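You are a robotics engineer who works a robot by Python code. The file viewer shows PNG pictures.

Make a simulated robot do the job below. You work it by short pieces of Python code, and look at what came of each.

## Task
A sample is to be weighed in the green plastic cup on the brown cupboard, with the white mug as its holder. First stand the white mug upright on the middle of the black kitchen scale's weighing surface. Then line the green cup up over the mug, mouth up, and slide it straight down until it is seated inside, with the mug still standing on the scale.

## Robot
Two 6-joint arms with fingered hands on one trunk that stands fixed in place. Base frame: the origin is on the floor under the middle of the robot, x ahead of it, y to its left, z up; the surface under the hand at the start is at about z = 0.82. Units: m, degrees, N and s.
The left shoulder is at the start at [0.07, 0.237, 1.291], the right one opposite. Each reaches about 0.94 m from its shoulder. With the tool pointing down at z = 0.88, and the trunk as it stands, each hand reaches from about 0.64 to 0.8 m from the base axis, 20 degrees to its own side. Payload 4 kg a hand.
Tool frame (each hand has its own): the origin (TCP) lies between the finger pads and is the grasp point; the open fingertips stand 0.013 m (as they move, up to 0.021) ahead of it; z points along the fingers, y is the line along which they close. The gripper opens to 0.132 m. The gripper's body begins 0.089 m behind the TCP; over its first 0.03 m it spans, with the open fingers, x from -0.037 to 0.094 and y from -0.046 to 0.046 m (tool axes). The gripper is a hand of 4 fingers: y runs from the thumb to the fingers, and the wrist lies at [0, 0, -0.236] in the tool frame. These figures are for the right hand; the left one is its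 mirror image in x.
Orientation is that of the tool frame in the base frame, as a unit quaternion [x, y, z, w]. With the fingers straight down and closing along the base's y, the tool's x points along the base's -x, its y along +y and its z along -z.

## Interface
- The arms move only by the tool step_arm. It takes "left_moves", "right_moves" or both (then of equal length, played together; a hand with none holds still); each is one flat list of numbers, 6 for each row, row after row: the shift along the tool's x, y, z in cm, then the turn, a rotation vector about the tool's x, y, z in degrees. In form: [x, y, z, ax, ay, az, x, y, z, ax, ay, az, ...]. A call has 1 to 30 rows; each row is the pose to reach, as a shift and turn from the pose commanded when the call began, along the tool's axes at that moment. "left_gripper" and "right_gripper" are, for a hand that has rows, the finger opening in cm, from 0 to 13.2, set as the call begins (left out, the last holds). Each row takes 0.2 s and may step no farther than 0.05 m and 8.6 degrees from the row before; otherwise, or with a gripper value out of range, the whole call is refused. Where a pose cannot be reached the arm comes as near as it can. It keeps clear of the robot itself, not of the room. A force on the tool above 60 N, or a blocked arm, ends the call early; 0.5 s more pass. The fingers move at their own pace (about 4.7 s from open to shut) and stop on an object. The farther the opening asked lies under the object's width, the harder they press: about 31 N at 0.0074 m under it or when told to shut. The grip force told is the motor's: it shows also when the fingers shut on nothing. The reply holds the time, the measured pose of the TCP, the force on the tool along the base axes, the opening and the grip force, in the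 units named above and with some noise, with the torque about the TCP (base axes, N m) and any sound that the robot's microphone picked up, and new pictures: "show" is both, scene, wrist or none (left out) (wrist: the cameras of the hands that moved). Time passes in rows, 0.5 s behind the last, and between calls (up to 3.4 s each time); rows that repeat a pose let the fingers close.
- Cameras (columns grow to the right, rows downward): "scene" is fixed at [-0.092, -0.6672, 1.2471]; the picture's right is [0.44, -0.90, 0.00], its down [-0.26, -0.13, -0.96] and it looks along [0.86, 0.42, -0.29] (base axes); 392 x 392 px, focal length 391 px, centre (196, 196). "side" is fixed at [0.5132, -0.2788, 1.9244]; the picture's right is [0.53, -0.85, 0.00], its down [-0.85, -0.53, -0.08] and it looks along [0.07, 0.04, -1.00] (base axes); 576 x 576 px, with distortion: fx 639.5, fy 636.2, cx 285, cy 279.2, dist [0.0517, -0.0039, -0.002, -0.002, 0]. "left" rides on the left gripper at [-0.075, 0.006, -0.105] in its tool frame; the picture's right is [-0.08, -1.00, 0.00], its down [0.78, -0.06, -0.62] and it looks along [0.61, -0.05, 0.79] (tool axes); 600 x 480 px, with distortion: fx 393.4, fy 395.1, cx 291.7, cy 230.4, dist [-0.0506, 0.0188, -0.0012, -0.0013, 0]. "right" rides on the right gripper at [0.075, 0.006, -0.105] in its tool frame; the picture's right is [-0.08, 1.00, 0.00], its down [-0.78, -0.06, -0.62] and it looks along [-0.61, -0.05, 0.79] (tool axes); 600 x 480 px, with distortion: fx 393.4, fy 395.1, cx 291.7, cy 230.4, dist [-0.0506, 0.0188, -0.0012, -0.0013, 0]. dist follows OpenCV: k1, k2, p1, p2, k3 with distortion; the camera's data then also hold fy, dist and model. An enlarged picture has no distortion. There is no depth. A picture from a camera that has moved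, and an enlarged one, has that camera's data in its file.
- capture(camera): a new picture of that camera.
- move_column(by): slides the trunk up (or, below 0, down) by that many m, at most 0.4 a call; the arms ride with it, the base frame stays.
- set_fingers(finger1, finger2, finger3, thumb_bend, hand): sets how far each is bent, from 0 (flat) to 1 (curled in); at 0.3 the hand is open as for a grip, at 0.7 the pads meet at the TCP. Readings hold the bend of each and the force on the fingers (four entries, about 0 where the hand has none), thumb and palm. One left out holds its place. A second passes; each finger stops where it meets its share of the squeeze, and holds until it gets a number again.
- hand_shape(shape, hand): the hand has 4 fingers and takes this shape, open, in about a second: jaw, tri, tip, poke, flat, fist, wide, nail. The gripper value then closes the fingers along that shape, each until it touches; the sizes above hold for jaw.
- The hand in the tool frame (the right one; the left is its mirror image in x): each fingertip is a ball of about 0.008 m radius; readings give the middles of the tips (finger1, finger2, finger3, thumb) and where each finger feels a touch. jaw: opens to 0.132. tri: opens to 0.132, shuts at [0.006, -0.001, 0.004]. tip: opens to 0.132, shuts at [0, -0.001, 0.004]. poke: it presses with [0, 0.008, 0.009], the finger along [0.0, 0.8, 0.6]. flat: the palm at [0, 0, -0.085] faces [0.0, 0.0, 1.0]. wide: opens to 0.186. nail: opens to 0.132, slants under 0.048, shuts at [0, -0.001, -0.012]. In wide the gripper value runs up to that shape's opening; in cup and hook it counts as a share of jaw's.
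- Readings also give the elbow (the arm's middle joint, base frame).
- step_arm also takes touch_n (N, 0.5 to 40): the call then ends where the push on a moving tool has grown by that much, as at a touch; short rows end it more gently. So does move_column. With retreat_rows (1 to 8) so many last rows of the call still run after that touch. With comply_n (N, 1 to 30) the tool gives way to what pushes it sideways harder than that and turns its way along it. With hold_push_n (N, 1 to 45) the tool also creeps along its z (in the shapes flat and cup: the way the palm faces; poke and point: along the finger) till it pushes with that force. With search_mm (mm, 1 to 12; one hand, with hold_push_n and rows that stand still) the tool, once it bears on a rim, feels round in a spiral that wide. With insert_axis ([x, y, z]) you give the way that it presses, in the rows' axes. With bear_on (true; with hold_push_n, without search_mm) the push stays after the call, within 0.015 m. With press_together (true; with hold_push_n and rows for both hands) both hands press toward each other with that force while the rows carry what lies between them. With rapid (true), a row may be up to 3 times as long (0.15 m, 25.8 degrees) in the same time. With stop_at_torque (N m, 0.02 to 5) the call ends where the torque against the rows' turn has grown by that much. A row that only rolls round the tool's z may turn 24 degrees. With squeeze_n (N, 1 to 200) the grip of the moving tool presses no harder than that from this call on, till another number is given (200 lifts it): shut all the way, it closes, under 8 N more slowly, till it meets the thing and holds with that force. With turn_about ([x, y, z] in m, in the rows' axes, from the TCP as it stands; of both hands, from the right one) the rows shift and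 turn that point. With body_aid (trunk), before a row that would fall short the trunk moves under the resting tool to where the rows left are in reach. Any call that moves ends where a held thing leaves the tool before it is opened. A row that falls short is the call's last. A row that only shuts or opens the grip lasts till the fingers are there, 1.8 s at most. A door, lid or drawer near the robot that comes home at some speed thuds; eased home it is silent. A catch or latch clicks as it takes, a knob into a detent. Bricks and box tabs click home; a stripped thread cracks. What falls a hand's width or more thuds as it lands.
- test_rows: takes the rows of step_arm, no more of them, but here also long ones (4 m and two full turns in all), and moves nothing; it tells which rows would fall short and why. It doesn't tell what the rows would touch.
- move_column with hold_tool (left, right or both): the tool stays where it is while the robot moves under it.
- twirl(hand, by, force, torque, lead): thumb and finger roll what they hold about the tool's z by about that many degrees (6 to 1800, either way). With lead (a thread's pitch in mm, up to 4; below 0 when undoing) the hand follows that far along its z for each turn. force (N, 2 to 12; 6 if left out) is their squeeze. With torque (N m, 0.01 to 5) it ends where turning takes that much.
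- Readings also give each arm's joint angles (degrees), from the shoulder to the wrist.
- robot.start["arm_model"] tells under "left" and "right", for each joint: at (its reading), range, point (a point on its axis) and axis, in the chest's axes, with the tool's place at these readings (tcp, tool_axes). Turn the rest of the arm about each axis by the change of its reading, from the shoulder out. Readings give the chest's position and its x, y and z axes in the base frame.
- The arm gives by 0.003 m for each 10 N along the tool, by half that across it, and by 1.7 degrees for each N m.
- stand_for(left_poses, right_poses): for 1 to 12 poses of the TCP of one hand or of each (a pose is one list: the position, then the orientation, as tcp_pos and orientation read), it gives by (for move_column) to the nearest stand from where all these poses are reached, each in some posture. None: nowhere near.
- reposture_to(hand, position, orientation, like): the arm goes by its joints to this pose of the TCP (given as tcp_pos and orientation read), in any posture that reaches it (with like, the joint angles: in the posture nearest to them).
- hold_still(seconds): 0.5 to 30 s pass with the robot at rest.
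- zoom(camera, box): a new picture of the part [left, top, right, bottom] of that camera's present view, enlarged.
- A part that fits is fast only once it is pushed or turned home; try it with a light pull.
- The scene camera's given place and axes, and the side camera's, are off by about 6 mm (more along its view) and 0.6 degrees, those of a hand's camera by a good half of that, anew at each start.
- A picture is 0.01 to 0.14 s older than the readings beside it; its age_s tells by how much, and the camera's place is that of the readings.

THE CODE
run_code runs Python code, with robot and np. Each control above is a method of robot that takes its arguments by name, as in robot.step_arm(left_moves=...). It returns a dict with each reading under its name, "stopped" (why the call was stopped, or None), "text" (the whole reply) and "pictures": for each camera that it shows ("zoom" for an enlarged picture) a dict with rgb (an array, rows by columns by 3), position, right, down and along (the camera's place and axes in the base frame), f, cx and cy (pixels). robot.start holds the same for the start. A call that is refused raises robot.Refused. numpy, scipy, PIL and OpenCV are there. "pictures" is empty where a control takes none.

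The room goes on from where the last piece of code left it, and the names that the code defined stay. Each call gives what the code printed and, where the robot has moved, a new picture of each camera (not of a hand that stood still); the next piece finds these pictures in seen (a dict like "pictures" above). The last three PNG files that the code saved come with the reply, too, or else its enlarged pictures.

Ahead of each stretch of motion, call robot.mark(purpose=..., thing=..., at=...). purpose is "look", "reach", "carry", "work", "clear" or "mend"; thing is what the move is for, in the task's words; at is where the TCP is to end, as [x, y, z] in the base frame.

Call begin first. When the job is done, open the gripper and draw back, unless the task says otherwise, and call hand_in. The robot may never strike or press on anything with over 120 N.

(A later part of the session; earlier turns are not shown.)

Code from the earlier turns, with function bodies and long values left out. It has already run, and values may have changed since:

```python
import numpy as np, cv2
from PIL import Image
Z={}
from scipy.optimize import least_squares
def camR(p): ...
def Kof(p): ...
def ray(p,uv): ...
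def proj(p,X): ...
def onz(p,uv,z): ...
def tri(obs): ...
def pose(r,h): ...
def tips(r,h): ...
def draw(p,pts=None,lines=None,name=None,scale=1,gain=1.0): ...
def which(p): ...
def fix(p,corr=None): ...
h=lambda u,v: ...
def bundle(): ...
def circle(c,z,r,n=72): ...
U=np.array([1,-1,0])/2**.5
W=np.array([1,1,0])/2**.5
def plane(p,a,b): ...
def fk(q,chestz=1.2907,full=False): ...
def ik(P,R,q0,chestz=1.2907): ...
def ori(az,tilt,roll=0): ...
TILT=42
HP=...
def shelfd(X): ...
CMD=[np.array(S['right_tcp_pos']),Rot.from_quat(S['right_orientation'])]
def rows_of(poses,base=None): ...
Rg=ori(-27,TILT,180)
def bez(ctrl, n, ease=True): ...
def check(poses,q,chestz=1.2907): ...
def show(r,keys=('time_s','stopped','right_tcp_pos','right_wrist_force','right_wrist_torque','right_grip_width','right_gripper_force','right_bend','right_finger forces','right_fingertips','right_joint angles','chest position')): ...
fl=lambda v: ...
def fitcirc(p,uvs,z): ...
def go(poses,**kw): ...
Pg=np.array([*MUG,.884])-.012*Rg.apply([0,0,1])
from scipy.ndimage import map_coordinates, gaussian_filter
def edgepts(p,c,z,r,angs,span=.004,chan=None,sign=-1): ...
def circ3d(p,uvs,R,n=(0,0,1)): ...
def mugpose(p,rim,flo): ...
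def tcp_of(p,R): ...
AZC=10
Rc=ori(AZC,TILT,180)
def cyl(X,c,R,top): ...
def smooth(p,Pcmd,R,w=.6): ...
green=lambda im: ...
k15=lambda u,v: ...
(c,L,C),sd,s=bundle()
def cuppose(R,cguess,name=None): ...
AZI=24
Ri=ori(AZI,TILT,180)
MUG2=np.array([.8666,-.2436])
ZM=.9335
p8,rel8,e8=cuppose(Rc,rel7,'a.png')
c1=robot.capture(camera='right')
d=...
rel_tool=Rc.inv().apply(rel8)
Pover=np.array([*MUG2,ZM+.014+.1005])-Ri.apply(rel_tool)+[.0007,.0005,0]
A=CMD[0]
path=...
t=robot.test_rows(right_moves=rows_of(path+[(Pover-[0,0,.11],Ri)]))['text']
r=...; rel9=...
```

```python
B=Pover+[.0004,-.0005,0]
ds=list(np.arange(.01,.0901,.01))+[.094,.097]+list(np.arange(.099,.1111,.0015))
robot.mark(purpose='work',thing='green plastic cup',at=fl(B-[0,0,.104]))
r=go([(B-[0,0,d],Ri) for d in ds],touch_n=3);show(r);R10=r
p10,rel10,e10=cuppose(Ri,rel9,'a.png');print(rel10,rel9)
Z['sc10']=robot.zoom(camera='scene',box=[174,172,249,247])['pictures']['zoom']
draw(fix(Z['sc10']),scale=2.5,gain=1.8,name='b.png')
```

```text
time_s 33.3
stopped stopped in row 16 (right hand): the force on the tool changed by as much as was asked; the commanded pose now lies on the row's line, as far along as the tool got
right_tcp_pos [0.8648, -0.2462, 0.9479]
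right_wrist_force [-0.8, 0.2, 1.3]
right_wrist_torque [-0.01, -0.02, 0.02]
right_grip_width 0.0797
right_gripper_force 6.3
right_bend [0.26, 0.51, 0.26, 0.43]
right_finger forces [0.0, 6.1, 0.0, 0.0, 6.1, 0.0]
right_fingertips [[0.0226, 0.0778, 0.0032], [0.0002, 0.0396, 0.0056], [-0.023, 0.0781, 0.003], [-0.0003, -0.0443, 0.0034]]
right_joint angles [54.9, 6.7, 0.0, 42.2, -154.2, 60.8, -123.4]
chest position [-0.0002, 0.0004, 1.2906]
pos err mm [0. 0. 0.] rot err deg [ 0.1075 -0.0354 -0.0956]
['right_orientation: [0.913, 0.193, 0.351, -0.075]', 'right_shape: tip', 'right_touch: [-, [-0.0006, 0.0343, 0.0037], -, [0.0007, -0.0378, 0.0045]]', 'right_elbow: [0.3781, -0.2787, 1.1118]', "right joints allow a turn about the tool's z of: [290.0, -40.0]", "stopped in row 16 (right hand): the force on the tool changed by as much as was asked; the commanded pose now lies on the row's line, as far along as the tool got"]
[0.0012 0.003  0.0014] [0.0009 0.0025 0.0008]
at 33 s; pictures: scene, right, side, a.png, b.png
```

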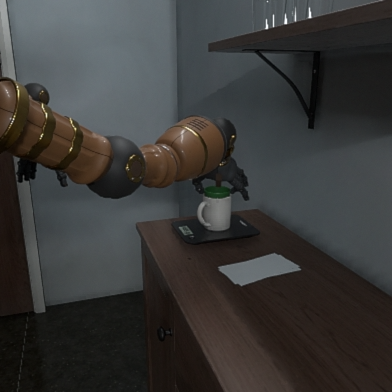

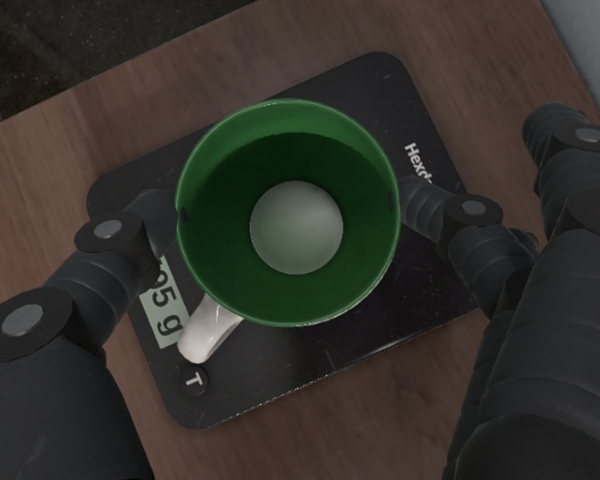

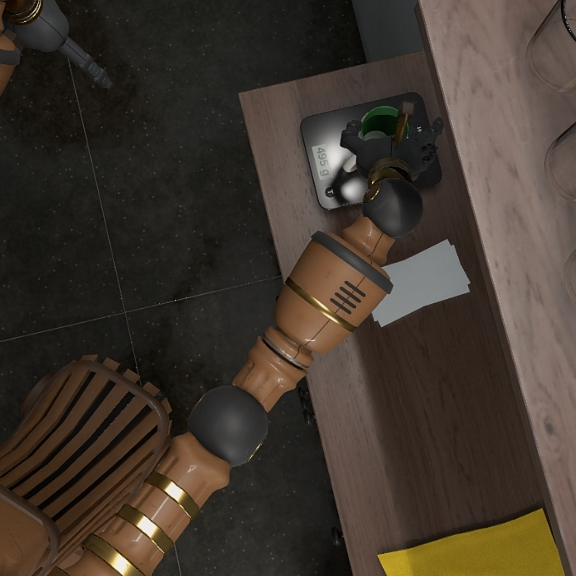

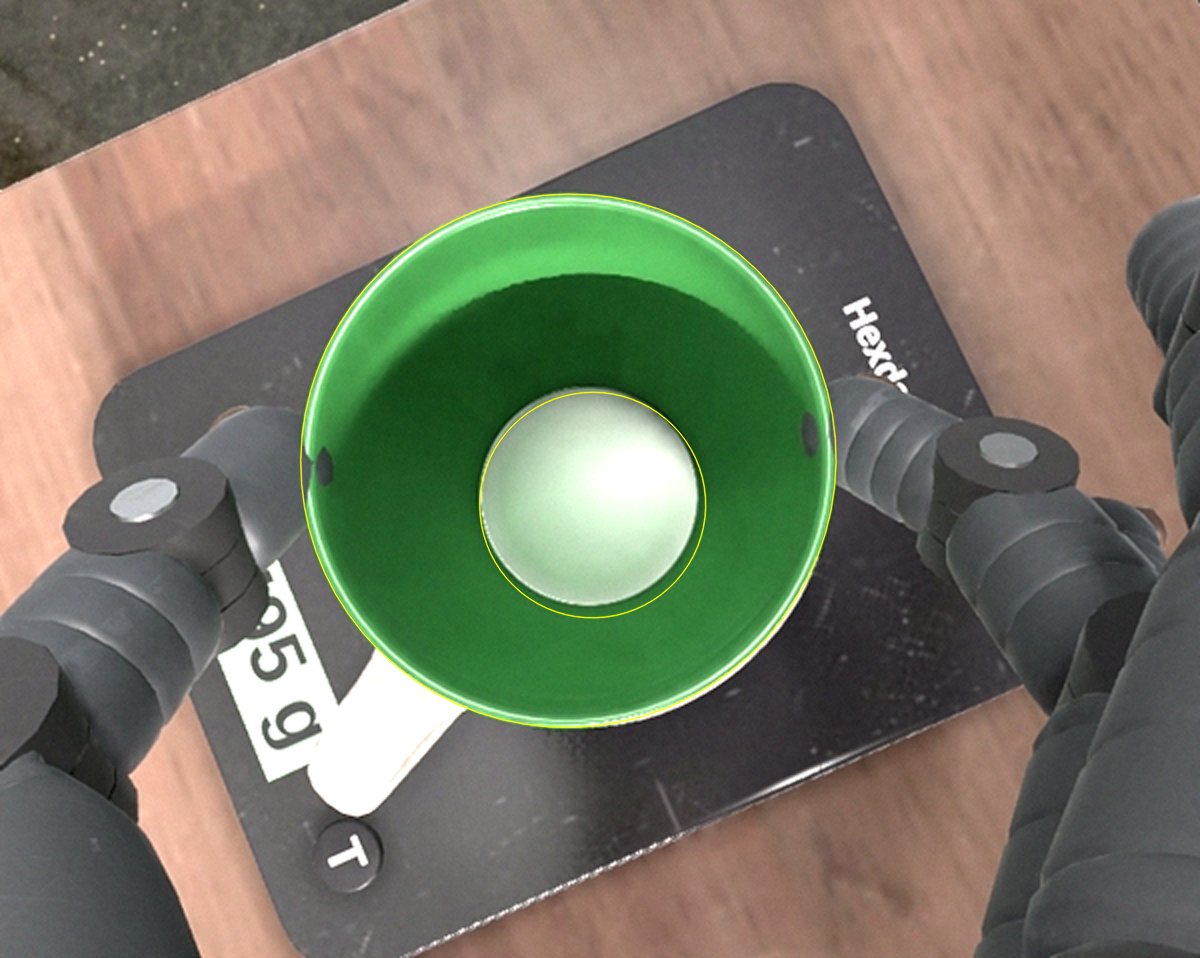

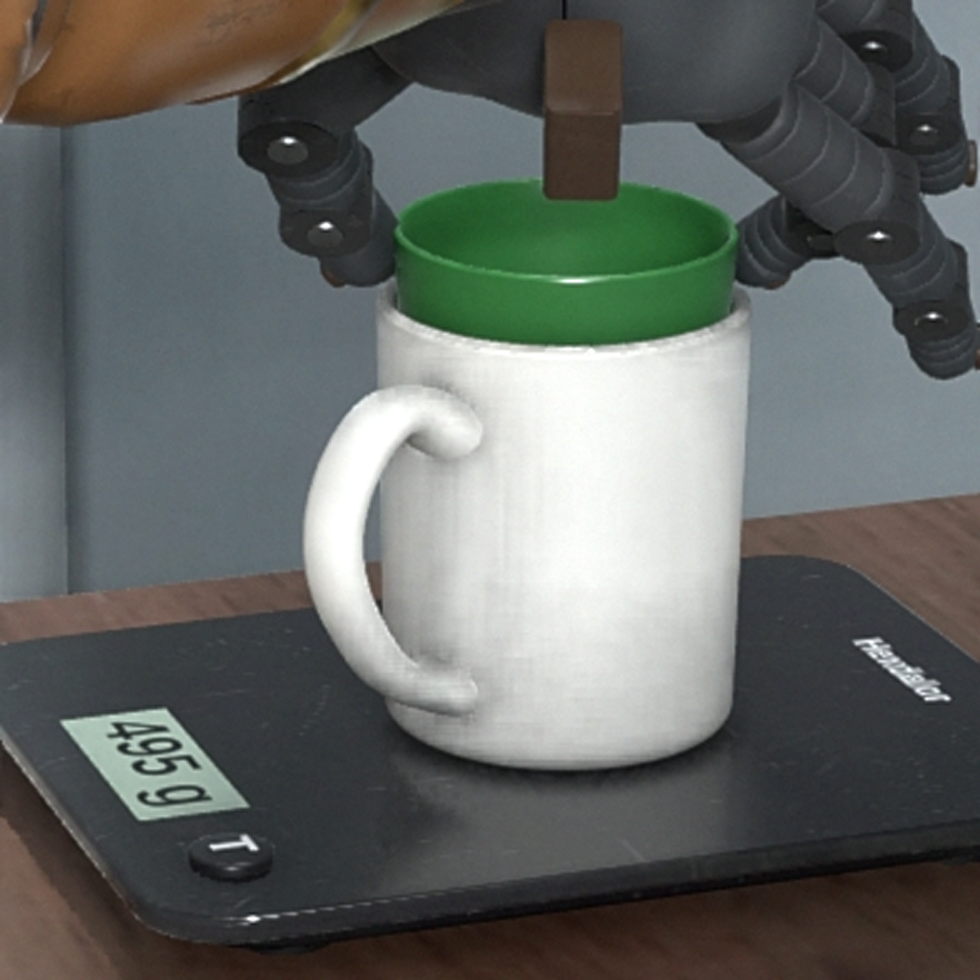

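```python
CMD[0]=np.array([B[0],B[1],.9475])
robot.mark(purpose='clear',thing='green plastic cup',at=fl(CMD[0]))
r=go([(CMD[0].copy(),Ri)],right_gripper=10.5);show(r);R11=r
p11,rel11,e11=cuppose(Ri,rel10-[0,0,.002],'a.png');print(rel11,rel10)
Z['sc11']=robot.zoom(camera='scene',box=[174,172,249,247])['pictures']['zoom']
draw(fix(Z['sc11']),scale=2.5,gain=1.8,name='b.png')
```

```text
time_s 34.8
stopped None
right_tcp_pos [0.8662, -0.2469, 0.9472]
right_wrist_force [-0.3, -1.3, -0.6]
right_wrist_torque [0.0, -0.02, 0.04]
right_grip_width 0.1048
right_gripper_force 0.1
right_bend [0.01, 0.38, 0.01, 0.38]
right_finger forces [0.0, 0.1, 0.0, 0.0, 0.1, 0.0]
right_fingertips [[0.0231, 0.1022, -0.0116], [-0.0005, 0.0599, 0.006], [-0.0231, 0.1029, -0.0104], [-0.0002, -0.0606, 0.0041]]
right_joint angles [54.9, 6.7, 0.0, 42.0, -154.3, 60.7, -123.4]
chest position [0.0002, 0.0004, 1.2906]
pos err mm [ 0.3198 -0.9739 -0.3   ] rot err deg [ 0.1075 -0.0354 -0.0956]
['right_orientation: [0.913, 0.193, 0.351, -0.075]', 'right_mean force: [-0.23, -0.05, 0.42]', 'right_shape: tip', 'right_elbow: [0.3797, -0.2807, 1.1144]', "right joints allow a turn about the tool's z of: [290.0, -40.0]"]
[0.0006 0.0028 0.0022] [0.0012 0.003  0.0014]
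at 35 s; pictures: scene, right, side, a.png, b.png
```

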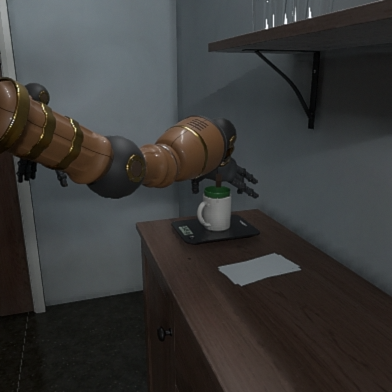

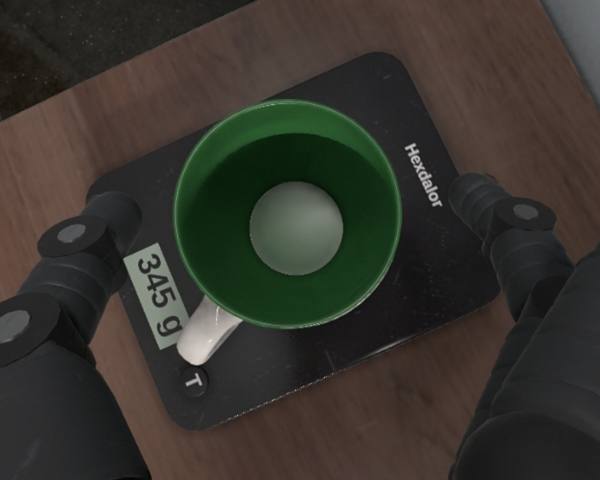

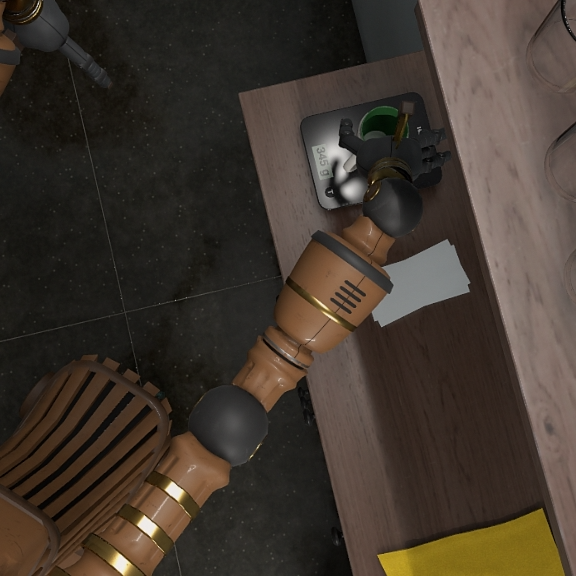

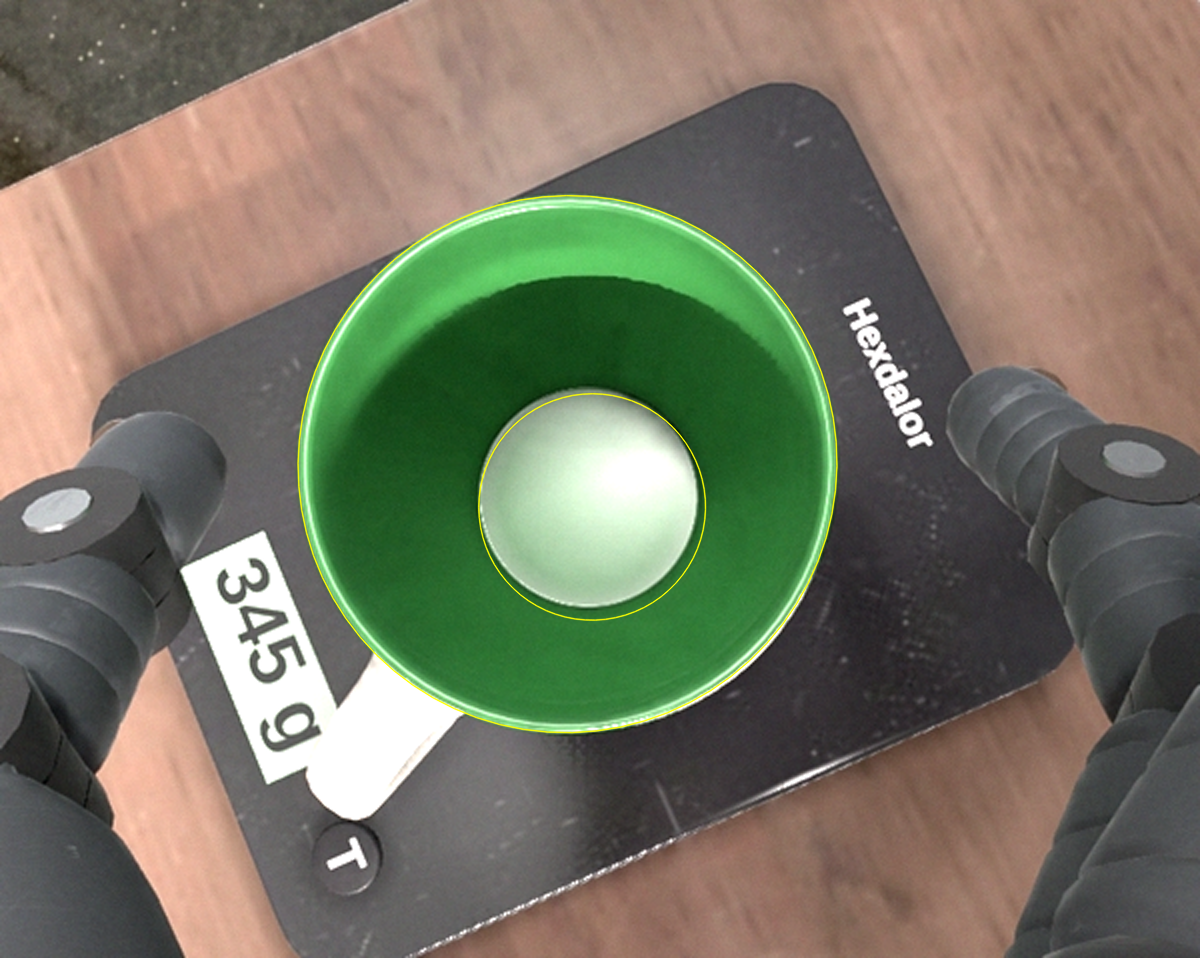

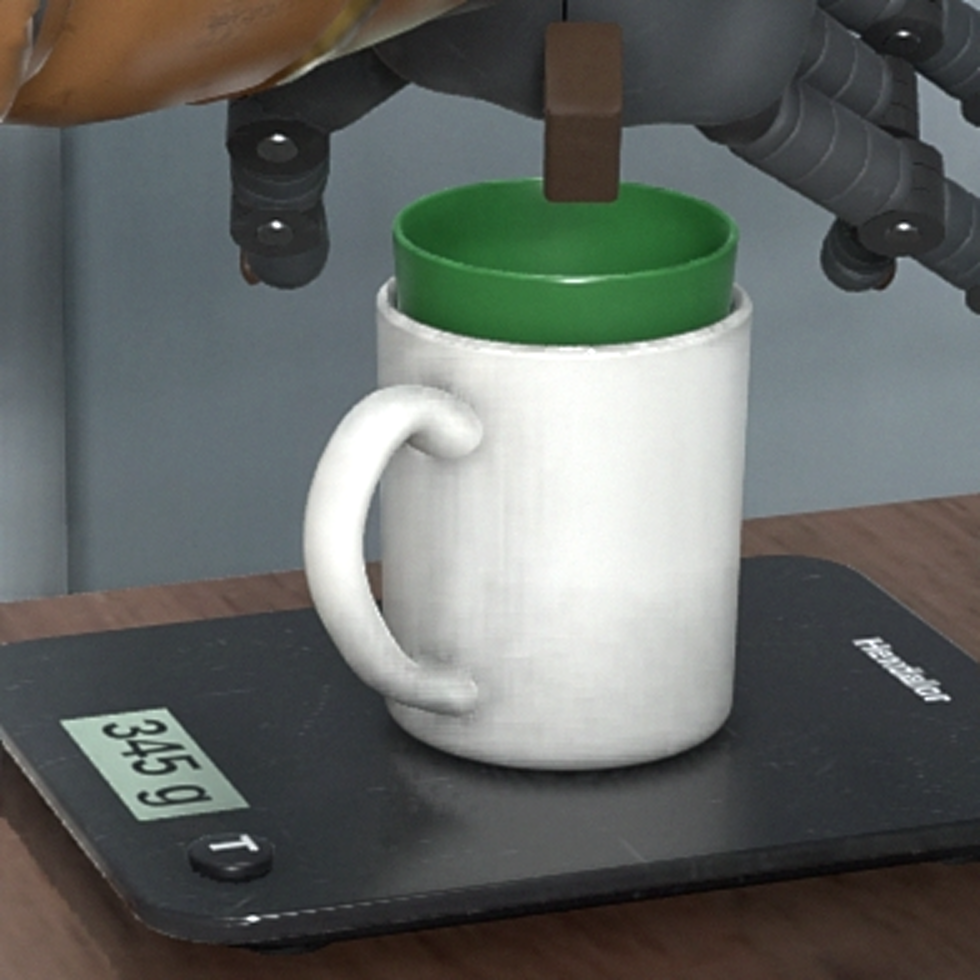

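```python
m=C['mug'];m2=C['mug2']
# mug floor from earlier oblique and top views
obs=[(Z['si_mug'],m,[(409,265),(375,185),(380,350),(300,390)]),(Z['right_mug'],m,[(300,267),(210,232),(350,259)]),
(Z['si_mug2'],m2,[k15(450,300),k15(560,410),k15(530,335),k15(375,327)]),
(smooth(Z['r_mug3'],Pg,Rg),m,[h(428,577),h(632,373),h(836,577),h(632,780)]),(Z['r_mug2'],m,[h(380,620),h(625,376),h(868,620)])]
def f(x): return [np.linalg.norm(onz(fix(p),uv,c[2]-x[0])[:2]-c[:2])-x[1] for p,c,uvs in obs for uv in uvs]
s=least_squares(f,[.087,.034],x_scale=.01);print('floor under rim edge, radius',s.x,(1000*s.fun).round(1))
k25=lambda u,v:((u+.5)/2.5-.5,(v+.5)/2.5-.5)
q=fix(Z['sc11'])
def zfit(uvs,R):
    return least_squares(lambda x:[np.linalg.norm(onz(q,uv,x[0])[:2]-m2[:2])-R for uv in uvs],[.94],x_scale=.01).x[0]
zc=zfit([k25(565,281),k25(540,179)],.0369);zm=zfit([k25(575,356)],.0398)
print('cup edge',zc,'mug edge',zm,'hand cam',tcp_of(p11,Ri)+rel11)
print('cup height to edge',C['cup'][2]-.8207,'foot over floor',zc-(C['cup'][2]-.8207)-(zm-s.x[0]))
Z['sc12']=robot.zoom(camera='scene',box=[184,165,250,231])['pictures']['zoom']
im=draw(Z['sc12'],scale=5,gain=1.6);Image.fromarray(im[500:1200,400:1560]).save('a.png')
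```

```text
floor under rim edge, radius [0.0889 0.0343] [ 0.3  0.4  0.  -0.3 -0.3 -0.4  0.1  0.5 -0.1  0.3  0.3  0.2  0.1 -0.4
 -0.2 -0.3  0.2 -0.1]
cup edge 0.9477543223569567 mug edge 0.9316077862051491 hand cam [ 0.8658 -0.2438  0.9474]
cup height to edge 0.10018832145147494 foot over floor 0.004827113966431096
at 35 s; pictures: a.png
```

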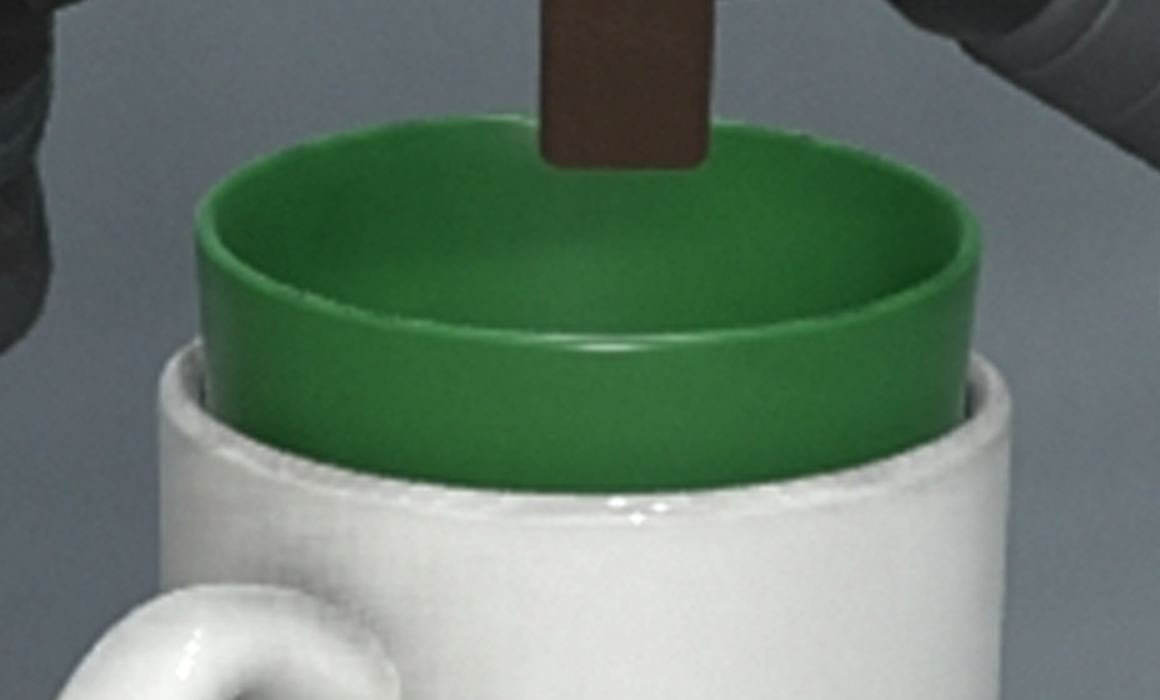

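```python
A=CMD[0].copy();side=Ri.apply([0,-.0007,0])
robot.mark(purpose='work',thing='green plastic cup',at=fl(A+side+[0,0,.011]))
r=go([(A+side*f_+[0,0,d],Ri) for d,f_ in ((.007,.2),(.013,.5),(.017,.8),(.019,1),(.020,1),(.020,1))],right_gripper=5.6);show(r)
Z['sc13']=robot.zoom(camera='scene',box=[174,165,249,240])['pictures']['zoom']
draw(fix(Z['sc13']),scale=2.5,gain=1.8,name='b.png')
```

```text
time_s 36.4
stopped None
right_tcp_pos [0.8642, -0.2462, 0.9661]
right_wrist_force [-0.3, 0.1, -0.6]
right_wrist_torque [-0.01, -0.04, 0.0]
right_grip_width 0.0578
right_gripper_force 0.0
right_bend [0.04, 0.53, 0.03, 0.51]
right_finger forces [0.1, 0.0, 0.1, 0.0, 0.0, 0.0]
right_fingertips [[0.0229, 0.0984, -0.0084], [0.0007, 0.0353, 0.0054], [-0.023, 0.1006, -0.0091], [-0.0002, -0.0403, 0.0042]]
right_joint angles [55.1, 6.8, 0.0, 45.2, -154.9, 63.8, -121.8]
chest position [0.0002, 0.0004, 1.2906]
pos err mm [-1.3955 -0.9134 -1.4   ] rot err deg [ 0.1075 -0.0354 -0.0956]
['right_orientation: [0.913, 0.193, 0.351, -0.075]', 'right_shape: tip', 'right_elbow: [0.3834, -0.2792, 1.1133]', "right joints allow a turn about the tool's z of: [290.0, -50.0]"]
at 36 s; pictures: scene, right, side, b.png
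```

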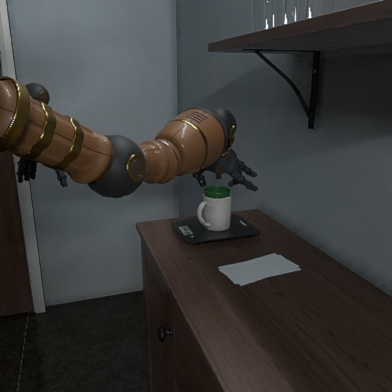

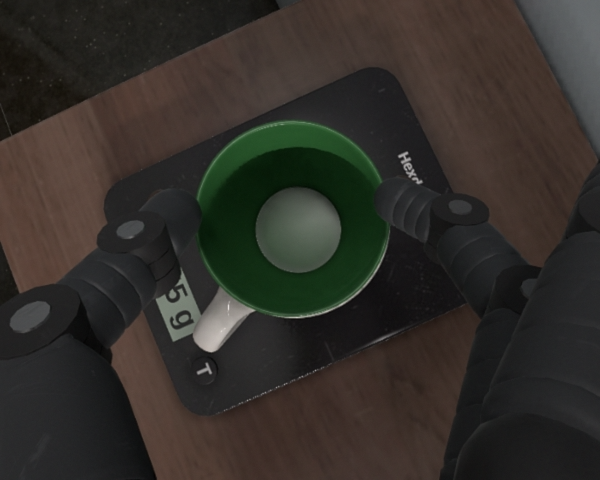

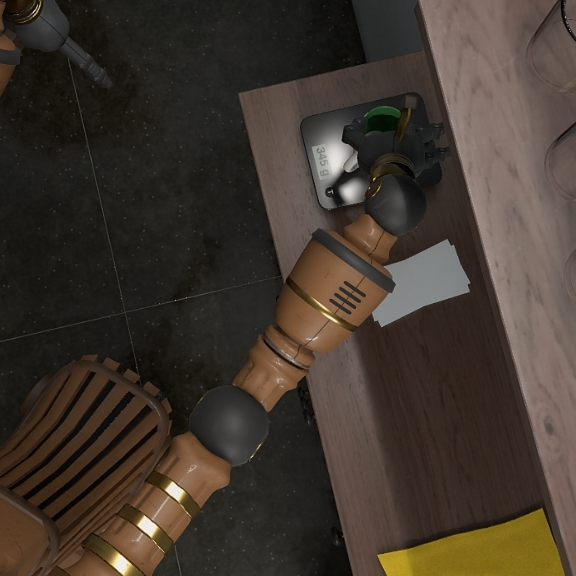

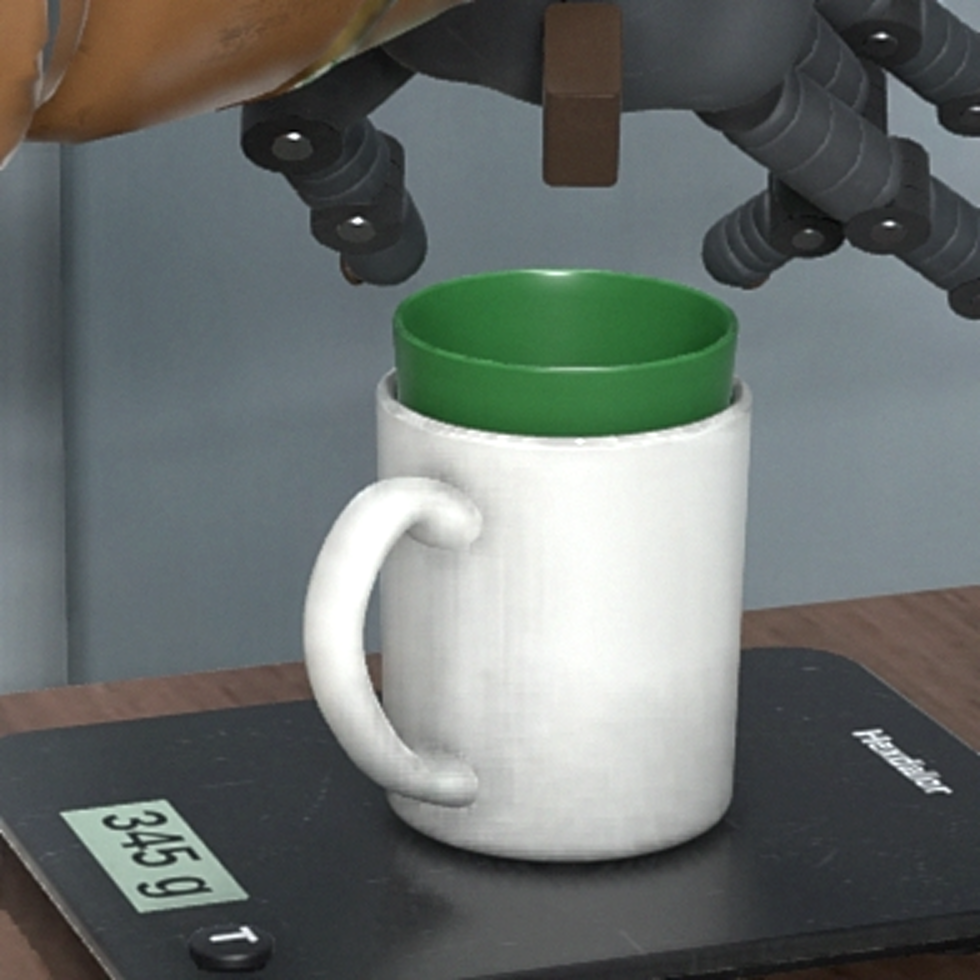

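```python
A=CMD[0].copy()+Ri.apply([0,.0008,0])
r=go([(A-[0,0,d],Ri) for d in [.004,.007]+list(np.arange(.0085,.0211,.0015))],touch_n=8);show(r)
Z['sc14']=robot.zoom(camera='scene',box=[174,165,249,240])['pictures']['zoom']
draw(fix(Z['sc14']),scale=2.5,gain=1.8,name='b.png')
```

```text
time_s 38.7
stopped stopped in row 9 (right hand): the force on the tool changed by as much as was asked; the commanded pose now lies on the row's line, as far along as the tool got
right_tcp_pos [0.8655, -0.2467, 0.9584]
right_wrist_force [1.1, 0.3, 3.0]
right_wrist_torque [-0.01, -0.03, 0.03]
right_grip_width 0.0563
right_gripper_force 0.0
right_bend [0.07, 0.53, 0.01, 0.53]
right_finger forces [0.1, 1.6, 0.0, 0.0, 1.1, 0.0]
right_fingertips [[0.0234, 0.096, -0.0068], [0.0007, 0.0357, 0.0052], [-0.0233, 0.1023, -0.0123], [0.0007, -0.0368, 0.0044]]
right_joint angles [54.9, 6.8, 0.0, 43.7, -154.3, 61.9, -122.9]
chest position [0.0, 0.0008, 1.2897]
pos err mm [0. 0. 0.] rot err deg [ 0.2693 -0.4801  0.0373]
['right_orientation: [0.912, 0.194, 0.355, -0.076]', 'right_shape: tip', 'right_touch: [-, [-0.0046, 0.0333, 0.0103], -, [-0.0049, -0.0372, 0.01]]', 'right_elbow: [0.381, -0.2793, 1.1105]', "right joints allow a turn about the tool's z of: [290.0, -50.0]", "stopped in row 9 (right hand): the force on the tool changed by as much as was asked; the commanded pose now lies on the row's line, as far along as the tool got"]
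at 39 s; pictures: scene, right, side, b.png
```

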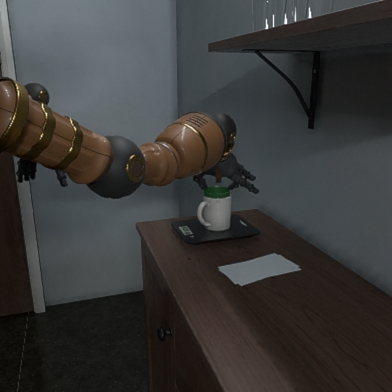

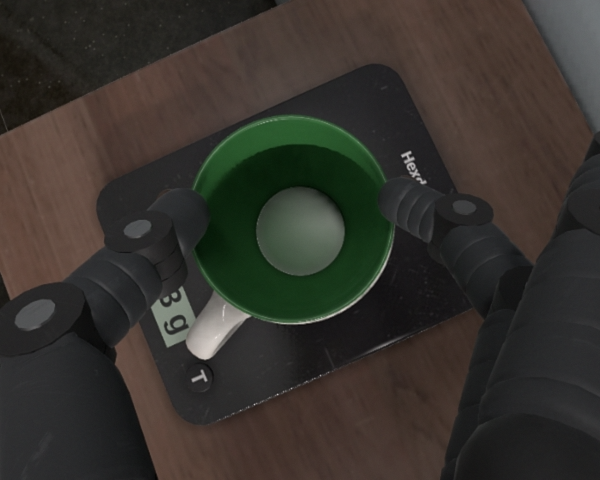

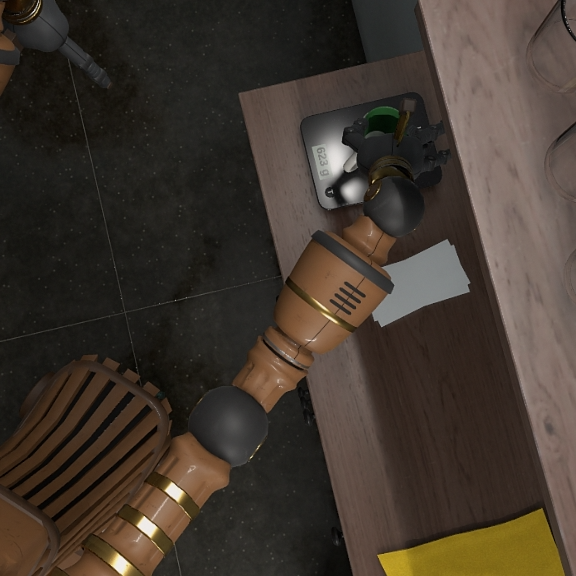

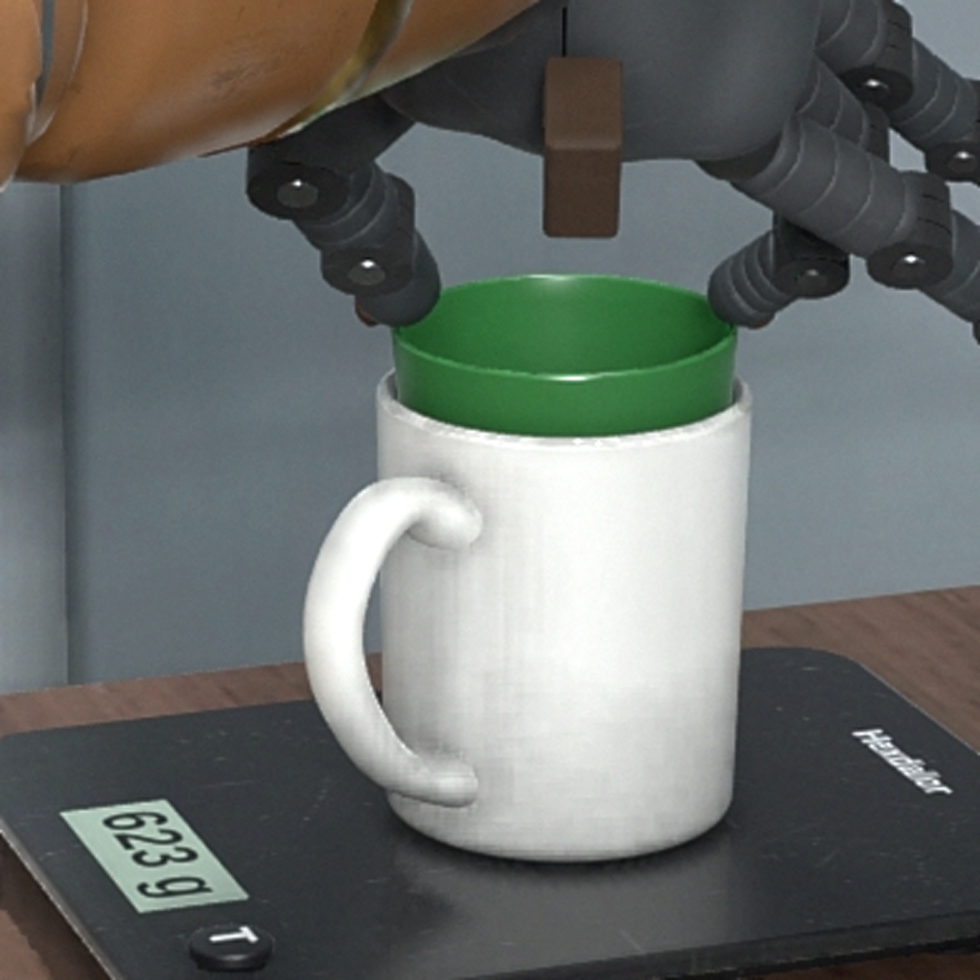

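```python
A=CMD[0].copy();Pend=np.array([.73,-.305,1.05])
path=bez([[*A,AZI,TILT],[A[0]-.002,A[1]-.001,1.005,AZI,TILT],[.81,-.27,1.04,AZI,TILT],[*Pend,AZI,TILT]],10)
check(path,r['right_joint angles'])
t=robot.test_rows(right_moves=rows_of(path))['text'];print(t)
if t.startswith('every row'):
    robot.mark(purpose='clear',thing='green plastic cup',at=fl(Pend))
    r=go(path,right_gripper=13.2);show(r)
    Z['scF']=robot.zoom(camera='scene',box=[174,165,249,240])['pictures']['zoom']
    Z['siF']=robot.zoom(camera='side',box=[295,75,450,230])['pictures']['zoom']
    draw(fix(Z['scF']),scale=2.5,gain=1.8,name='b.png')
    draw(fix(Z['siF']),lines=[circle(m2,m2[2],.0398)],scale=1.5,gain=1.5,name='c.png')
    q=fix(Z['side_scale'])
    E={nm:onz(q,uv,.8376) for nm,uv in dict(top1=(90,153),top2=(415,76),r1=(467,108),r2=(531,345),b1=(500,392),b2=(165,468),l1=(115,440),l2=(54,195)).items()}
    uc=np.mean([E[k]@U for k in('r1','r2','l1','l2')]);wc=np.mean([E[k]@W for k in('top1','top2','b1','b2')])
    print('mug from plate middle',m2[:3]@U-uc,m2[:3]@W-wc)
```

```text
[ 0.8645 -0.2471  0.9671] [  55.    7.    0.   45. -155.   64. -122.] e 0.0000 shelf 0.119 cupd 0.244
[ 0.8601 -0.249   0.9812] [  55.    7.    0.   48. -155.   66. -121.] e 0.0000 shelf 0.106 cupd 0.240
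[ 0.8497 -0.2534  0.9978] [  53.    8.    0.   54. -155.   70. -119.] e 0.0000 shelf 0.091 cupd 0.232
[ 0.8332 -0.2604  1.0135] [  50.    9.    0.   61. -154.   75. -118.] e 0.0000 shelf 0.077 cupd 0.219
[ 0.8127 -0.2692  1.0264] [  48.   11.    0.   69. -153.   79. -116.] e 0.0000 shelf 0.068 cupd 0.205
[ 0.7906 -0.2787  1.0359] [  45.   13.    0.   76. -151.   82. -114.] e 0.0000 shelf 0.064 cupd 0.191
[ 0.7696 -0.2878  1.0425] [  42.   15.    0.   81. -149.   85. -112.] e 0.0000 shelf 0.063 cupd 0.179
[ 0.7515 -0.2956  1.0466] [  40.   17.    0.   86. -147.   87. -111.] e 0.0000 shelf 0.064 cupd 0.171
[ 0.738  -0.3015  1.0489] [  38.   19.    0.   89. -145.   88. -109.] e 0.0000 shelf 0.066 cupd 0.166
[ 0.73  -0.305  1.05 ] [  37.   20.    0.   91. -144.   88. -109.] e 0.0000 shelf 0.067 cupd 0.164
every row is in reach
right fingertips at the last pose, as now bent (base frame): [[0.781, -0.387, 1.068], [0.748, -0.336, 1.044], [0.749, -0.409, 1.041], [0.718, -0.269, 1.045]]
time_s 41.4
stopped None
right_tcp_pos [0.7287, -0.3048, 1.0483]
right_wrist_force [0.1, 0.6, -0.2]
right_wrist_torque [-0.02, 0.01, 0.0]
right_grip_width 0.1319
right_gripper_force 0.0
right_bend [0.07, 0.3, 0.01, 0.27]
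right_finger forces [0.0, 0.0, 0.0, 0.1, 0.1, 0.0]
right_fingertips [[0.0234, 0.096, -0.0068], [-0.0006, 0.0733, 0.0046], [-0.0233, 0.1023, -0.0123], [-0.0002, -0.0764, 0.0044]]
right_joint angles [36.7, 20.1, 0.0, 91.1, -144.1, 88.2, -108.5]
chest position [0.0007, 0.0006, 1.2895]
pos err mm [-1.3  0.2 -1.7] rot err deg [-0.0775 -0.0747  0.0735]
['right_orientation: [0.913, 0.195, 0.351, -0.074]', 'right_shape: tip', 'right_elbow: [0.2965, -0.3589, 1.0385]', "right joints allow a turn about the tool's z of: [280.0, -60.0]"]
mug from plate middle 0.0070564288656271845 -0.00028598882018593397
at 41 s; pictures: scene, right, side, b.png, c.png
```

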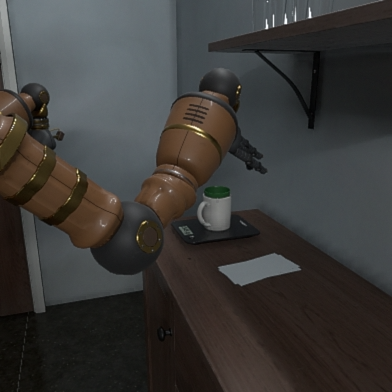

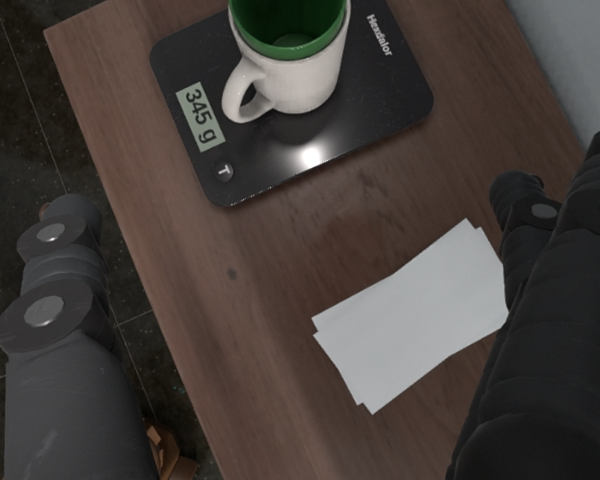

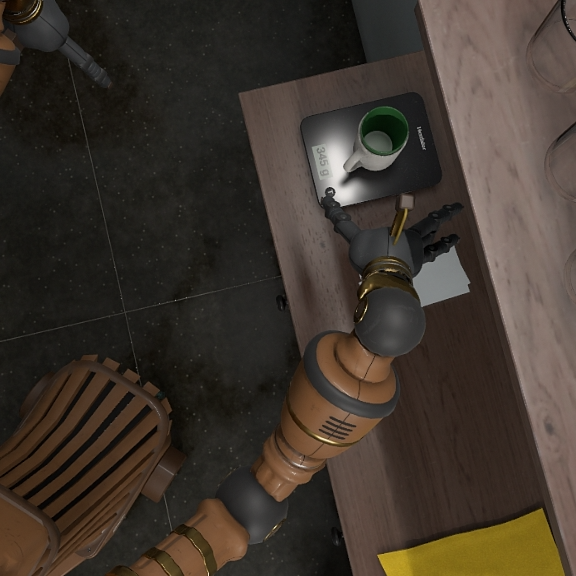

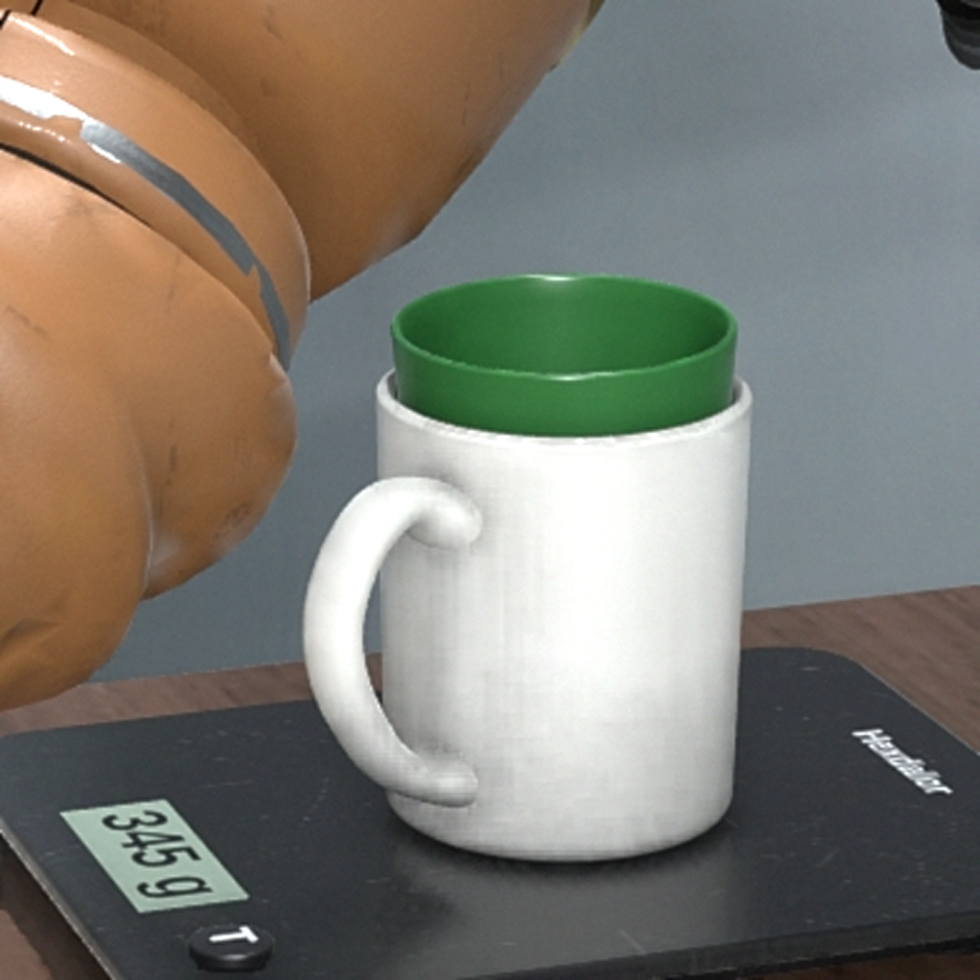

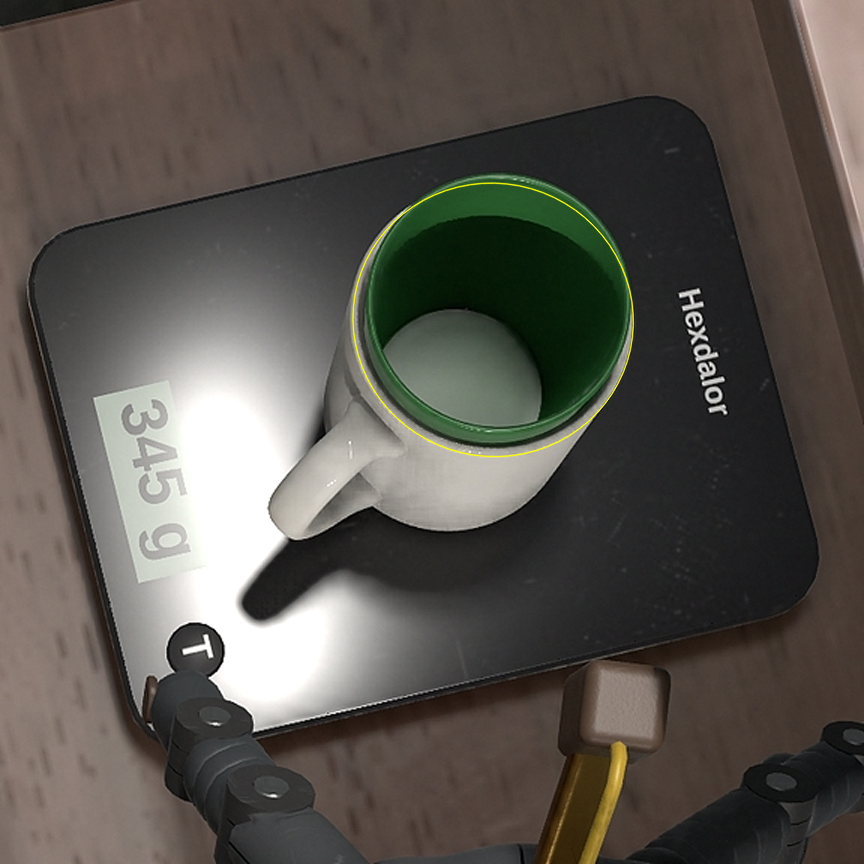

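Request:
hand_in()

```text
Handed in.
```

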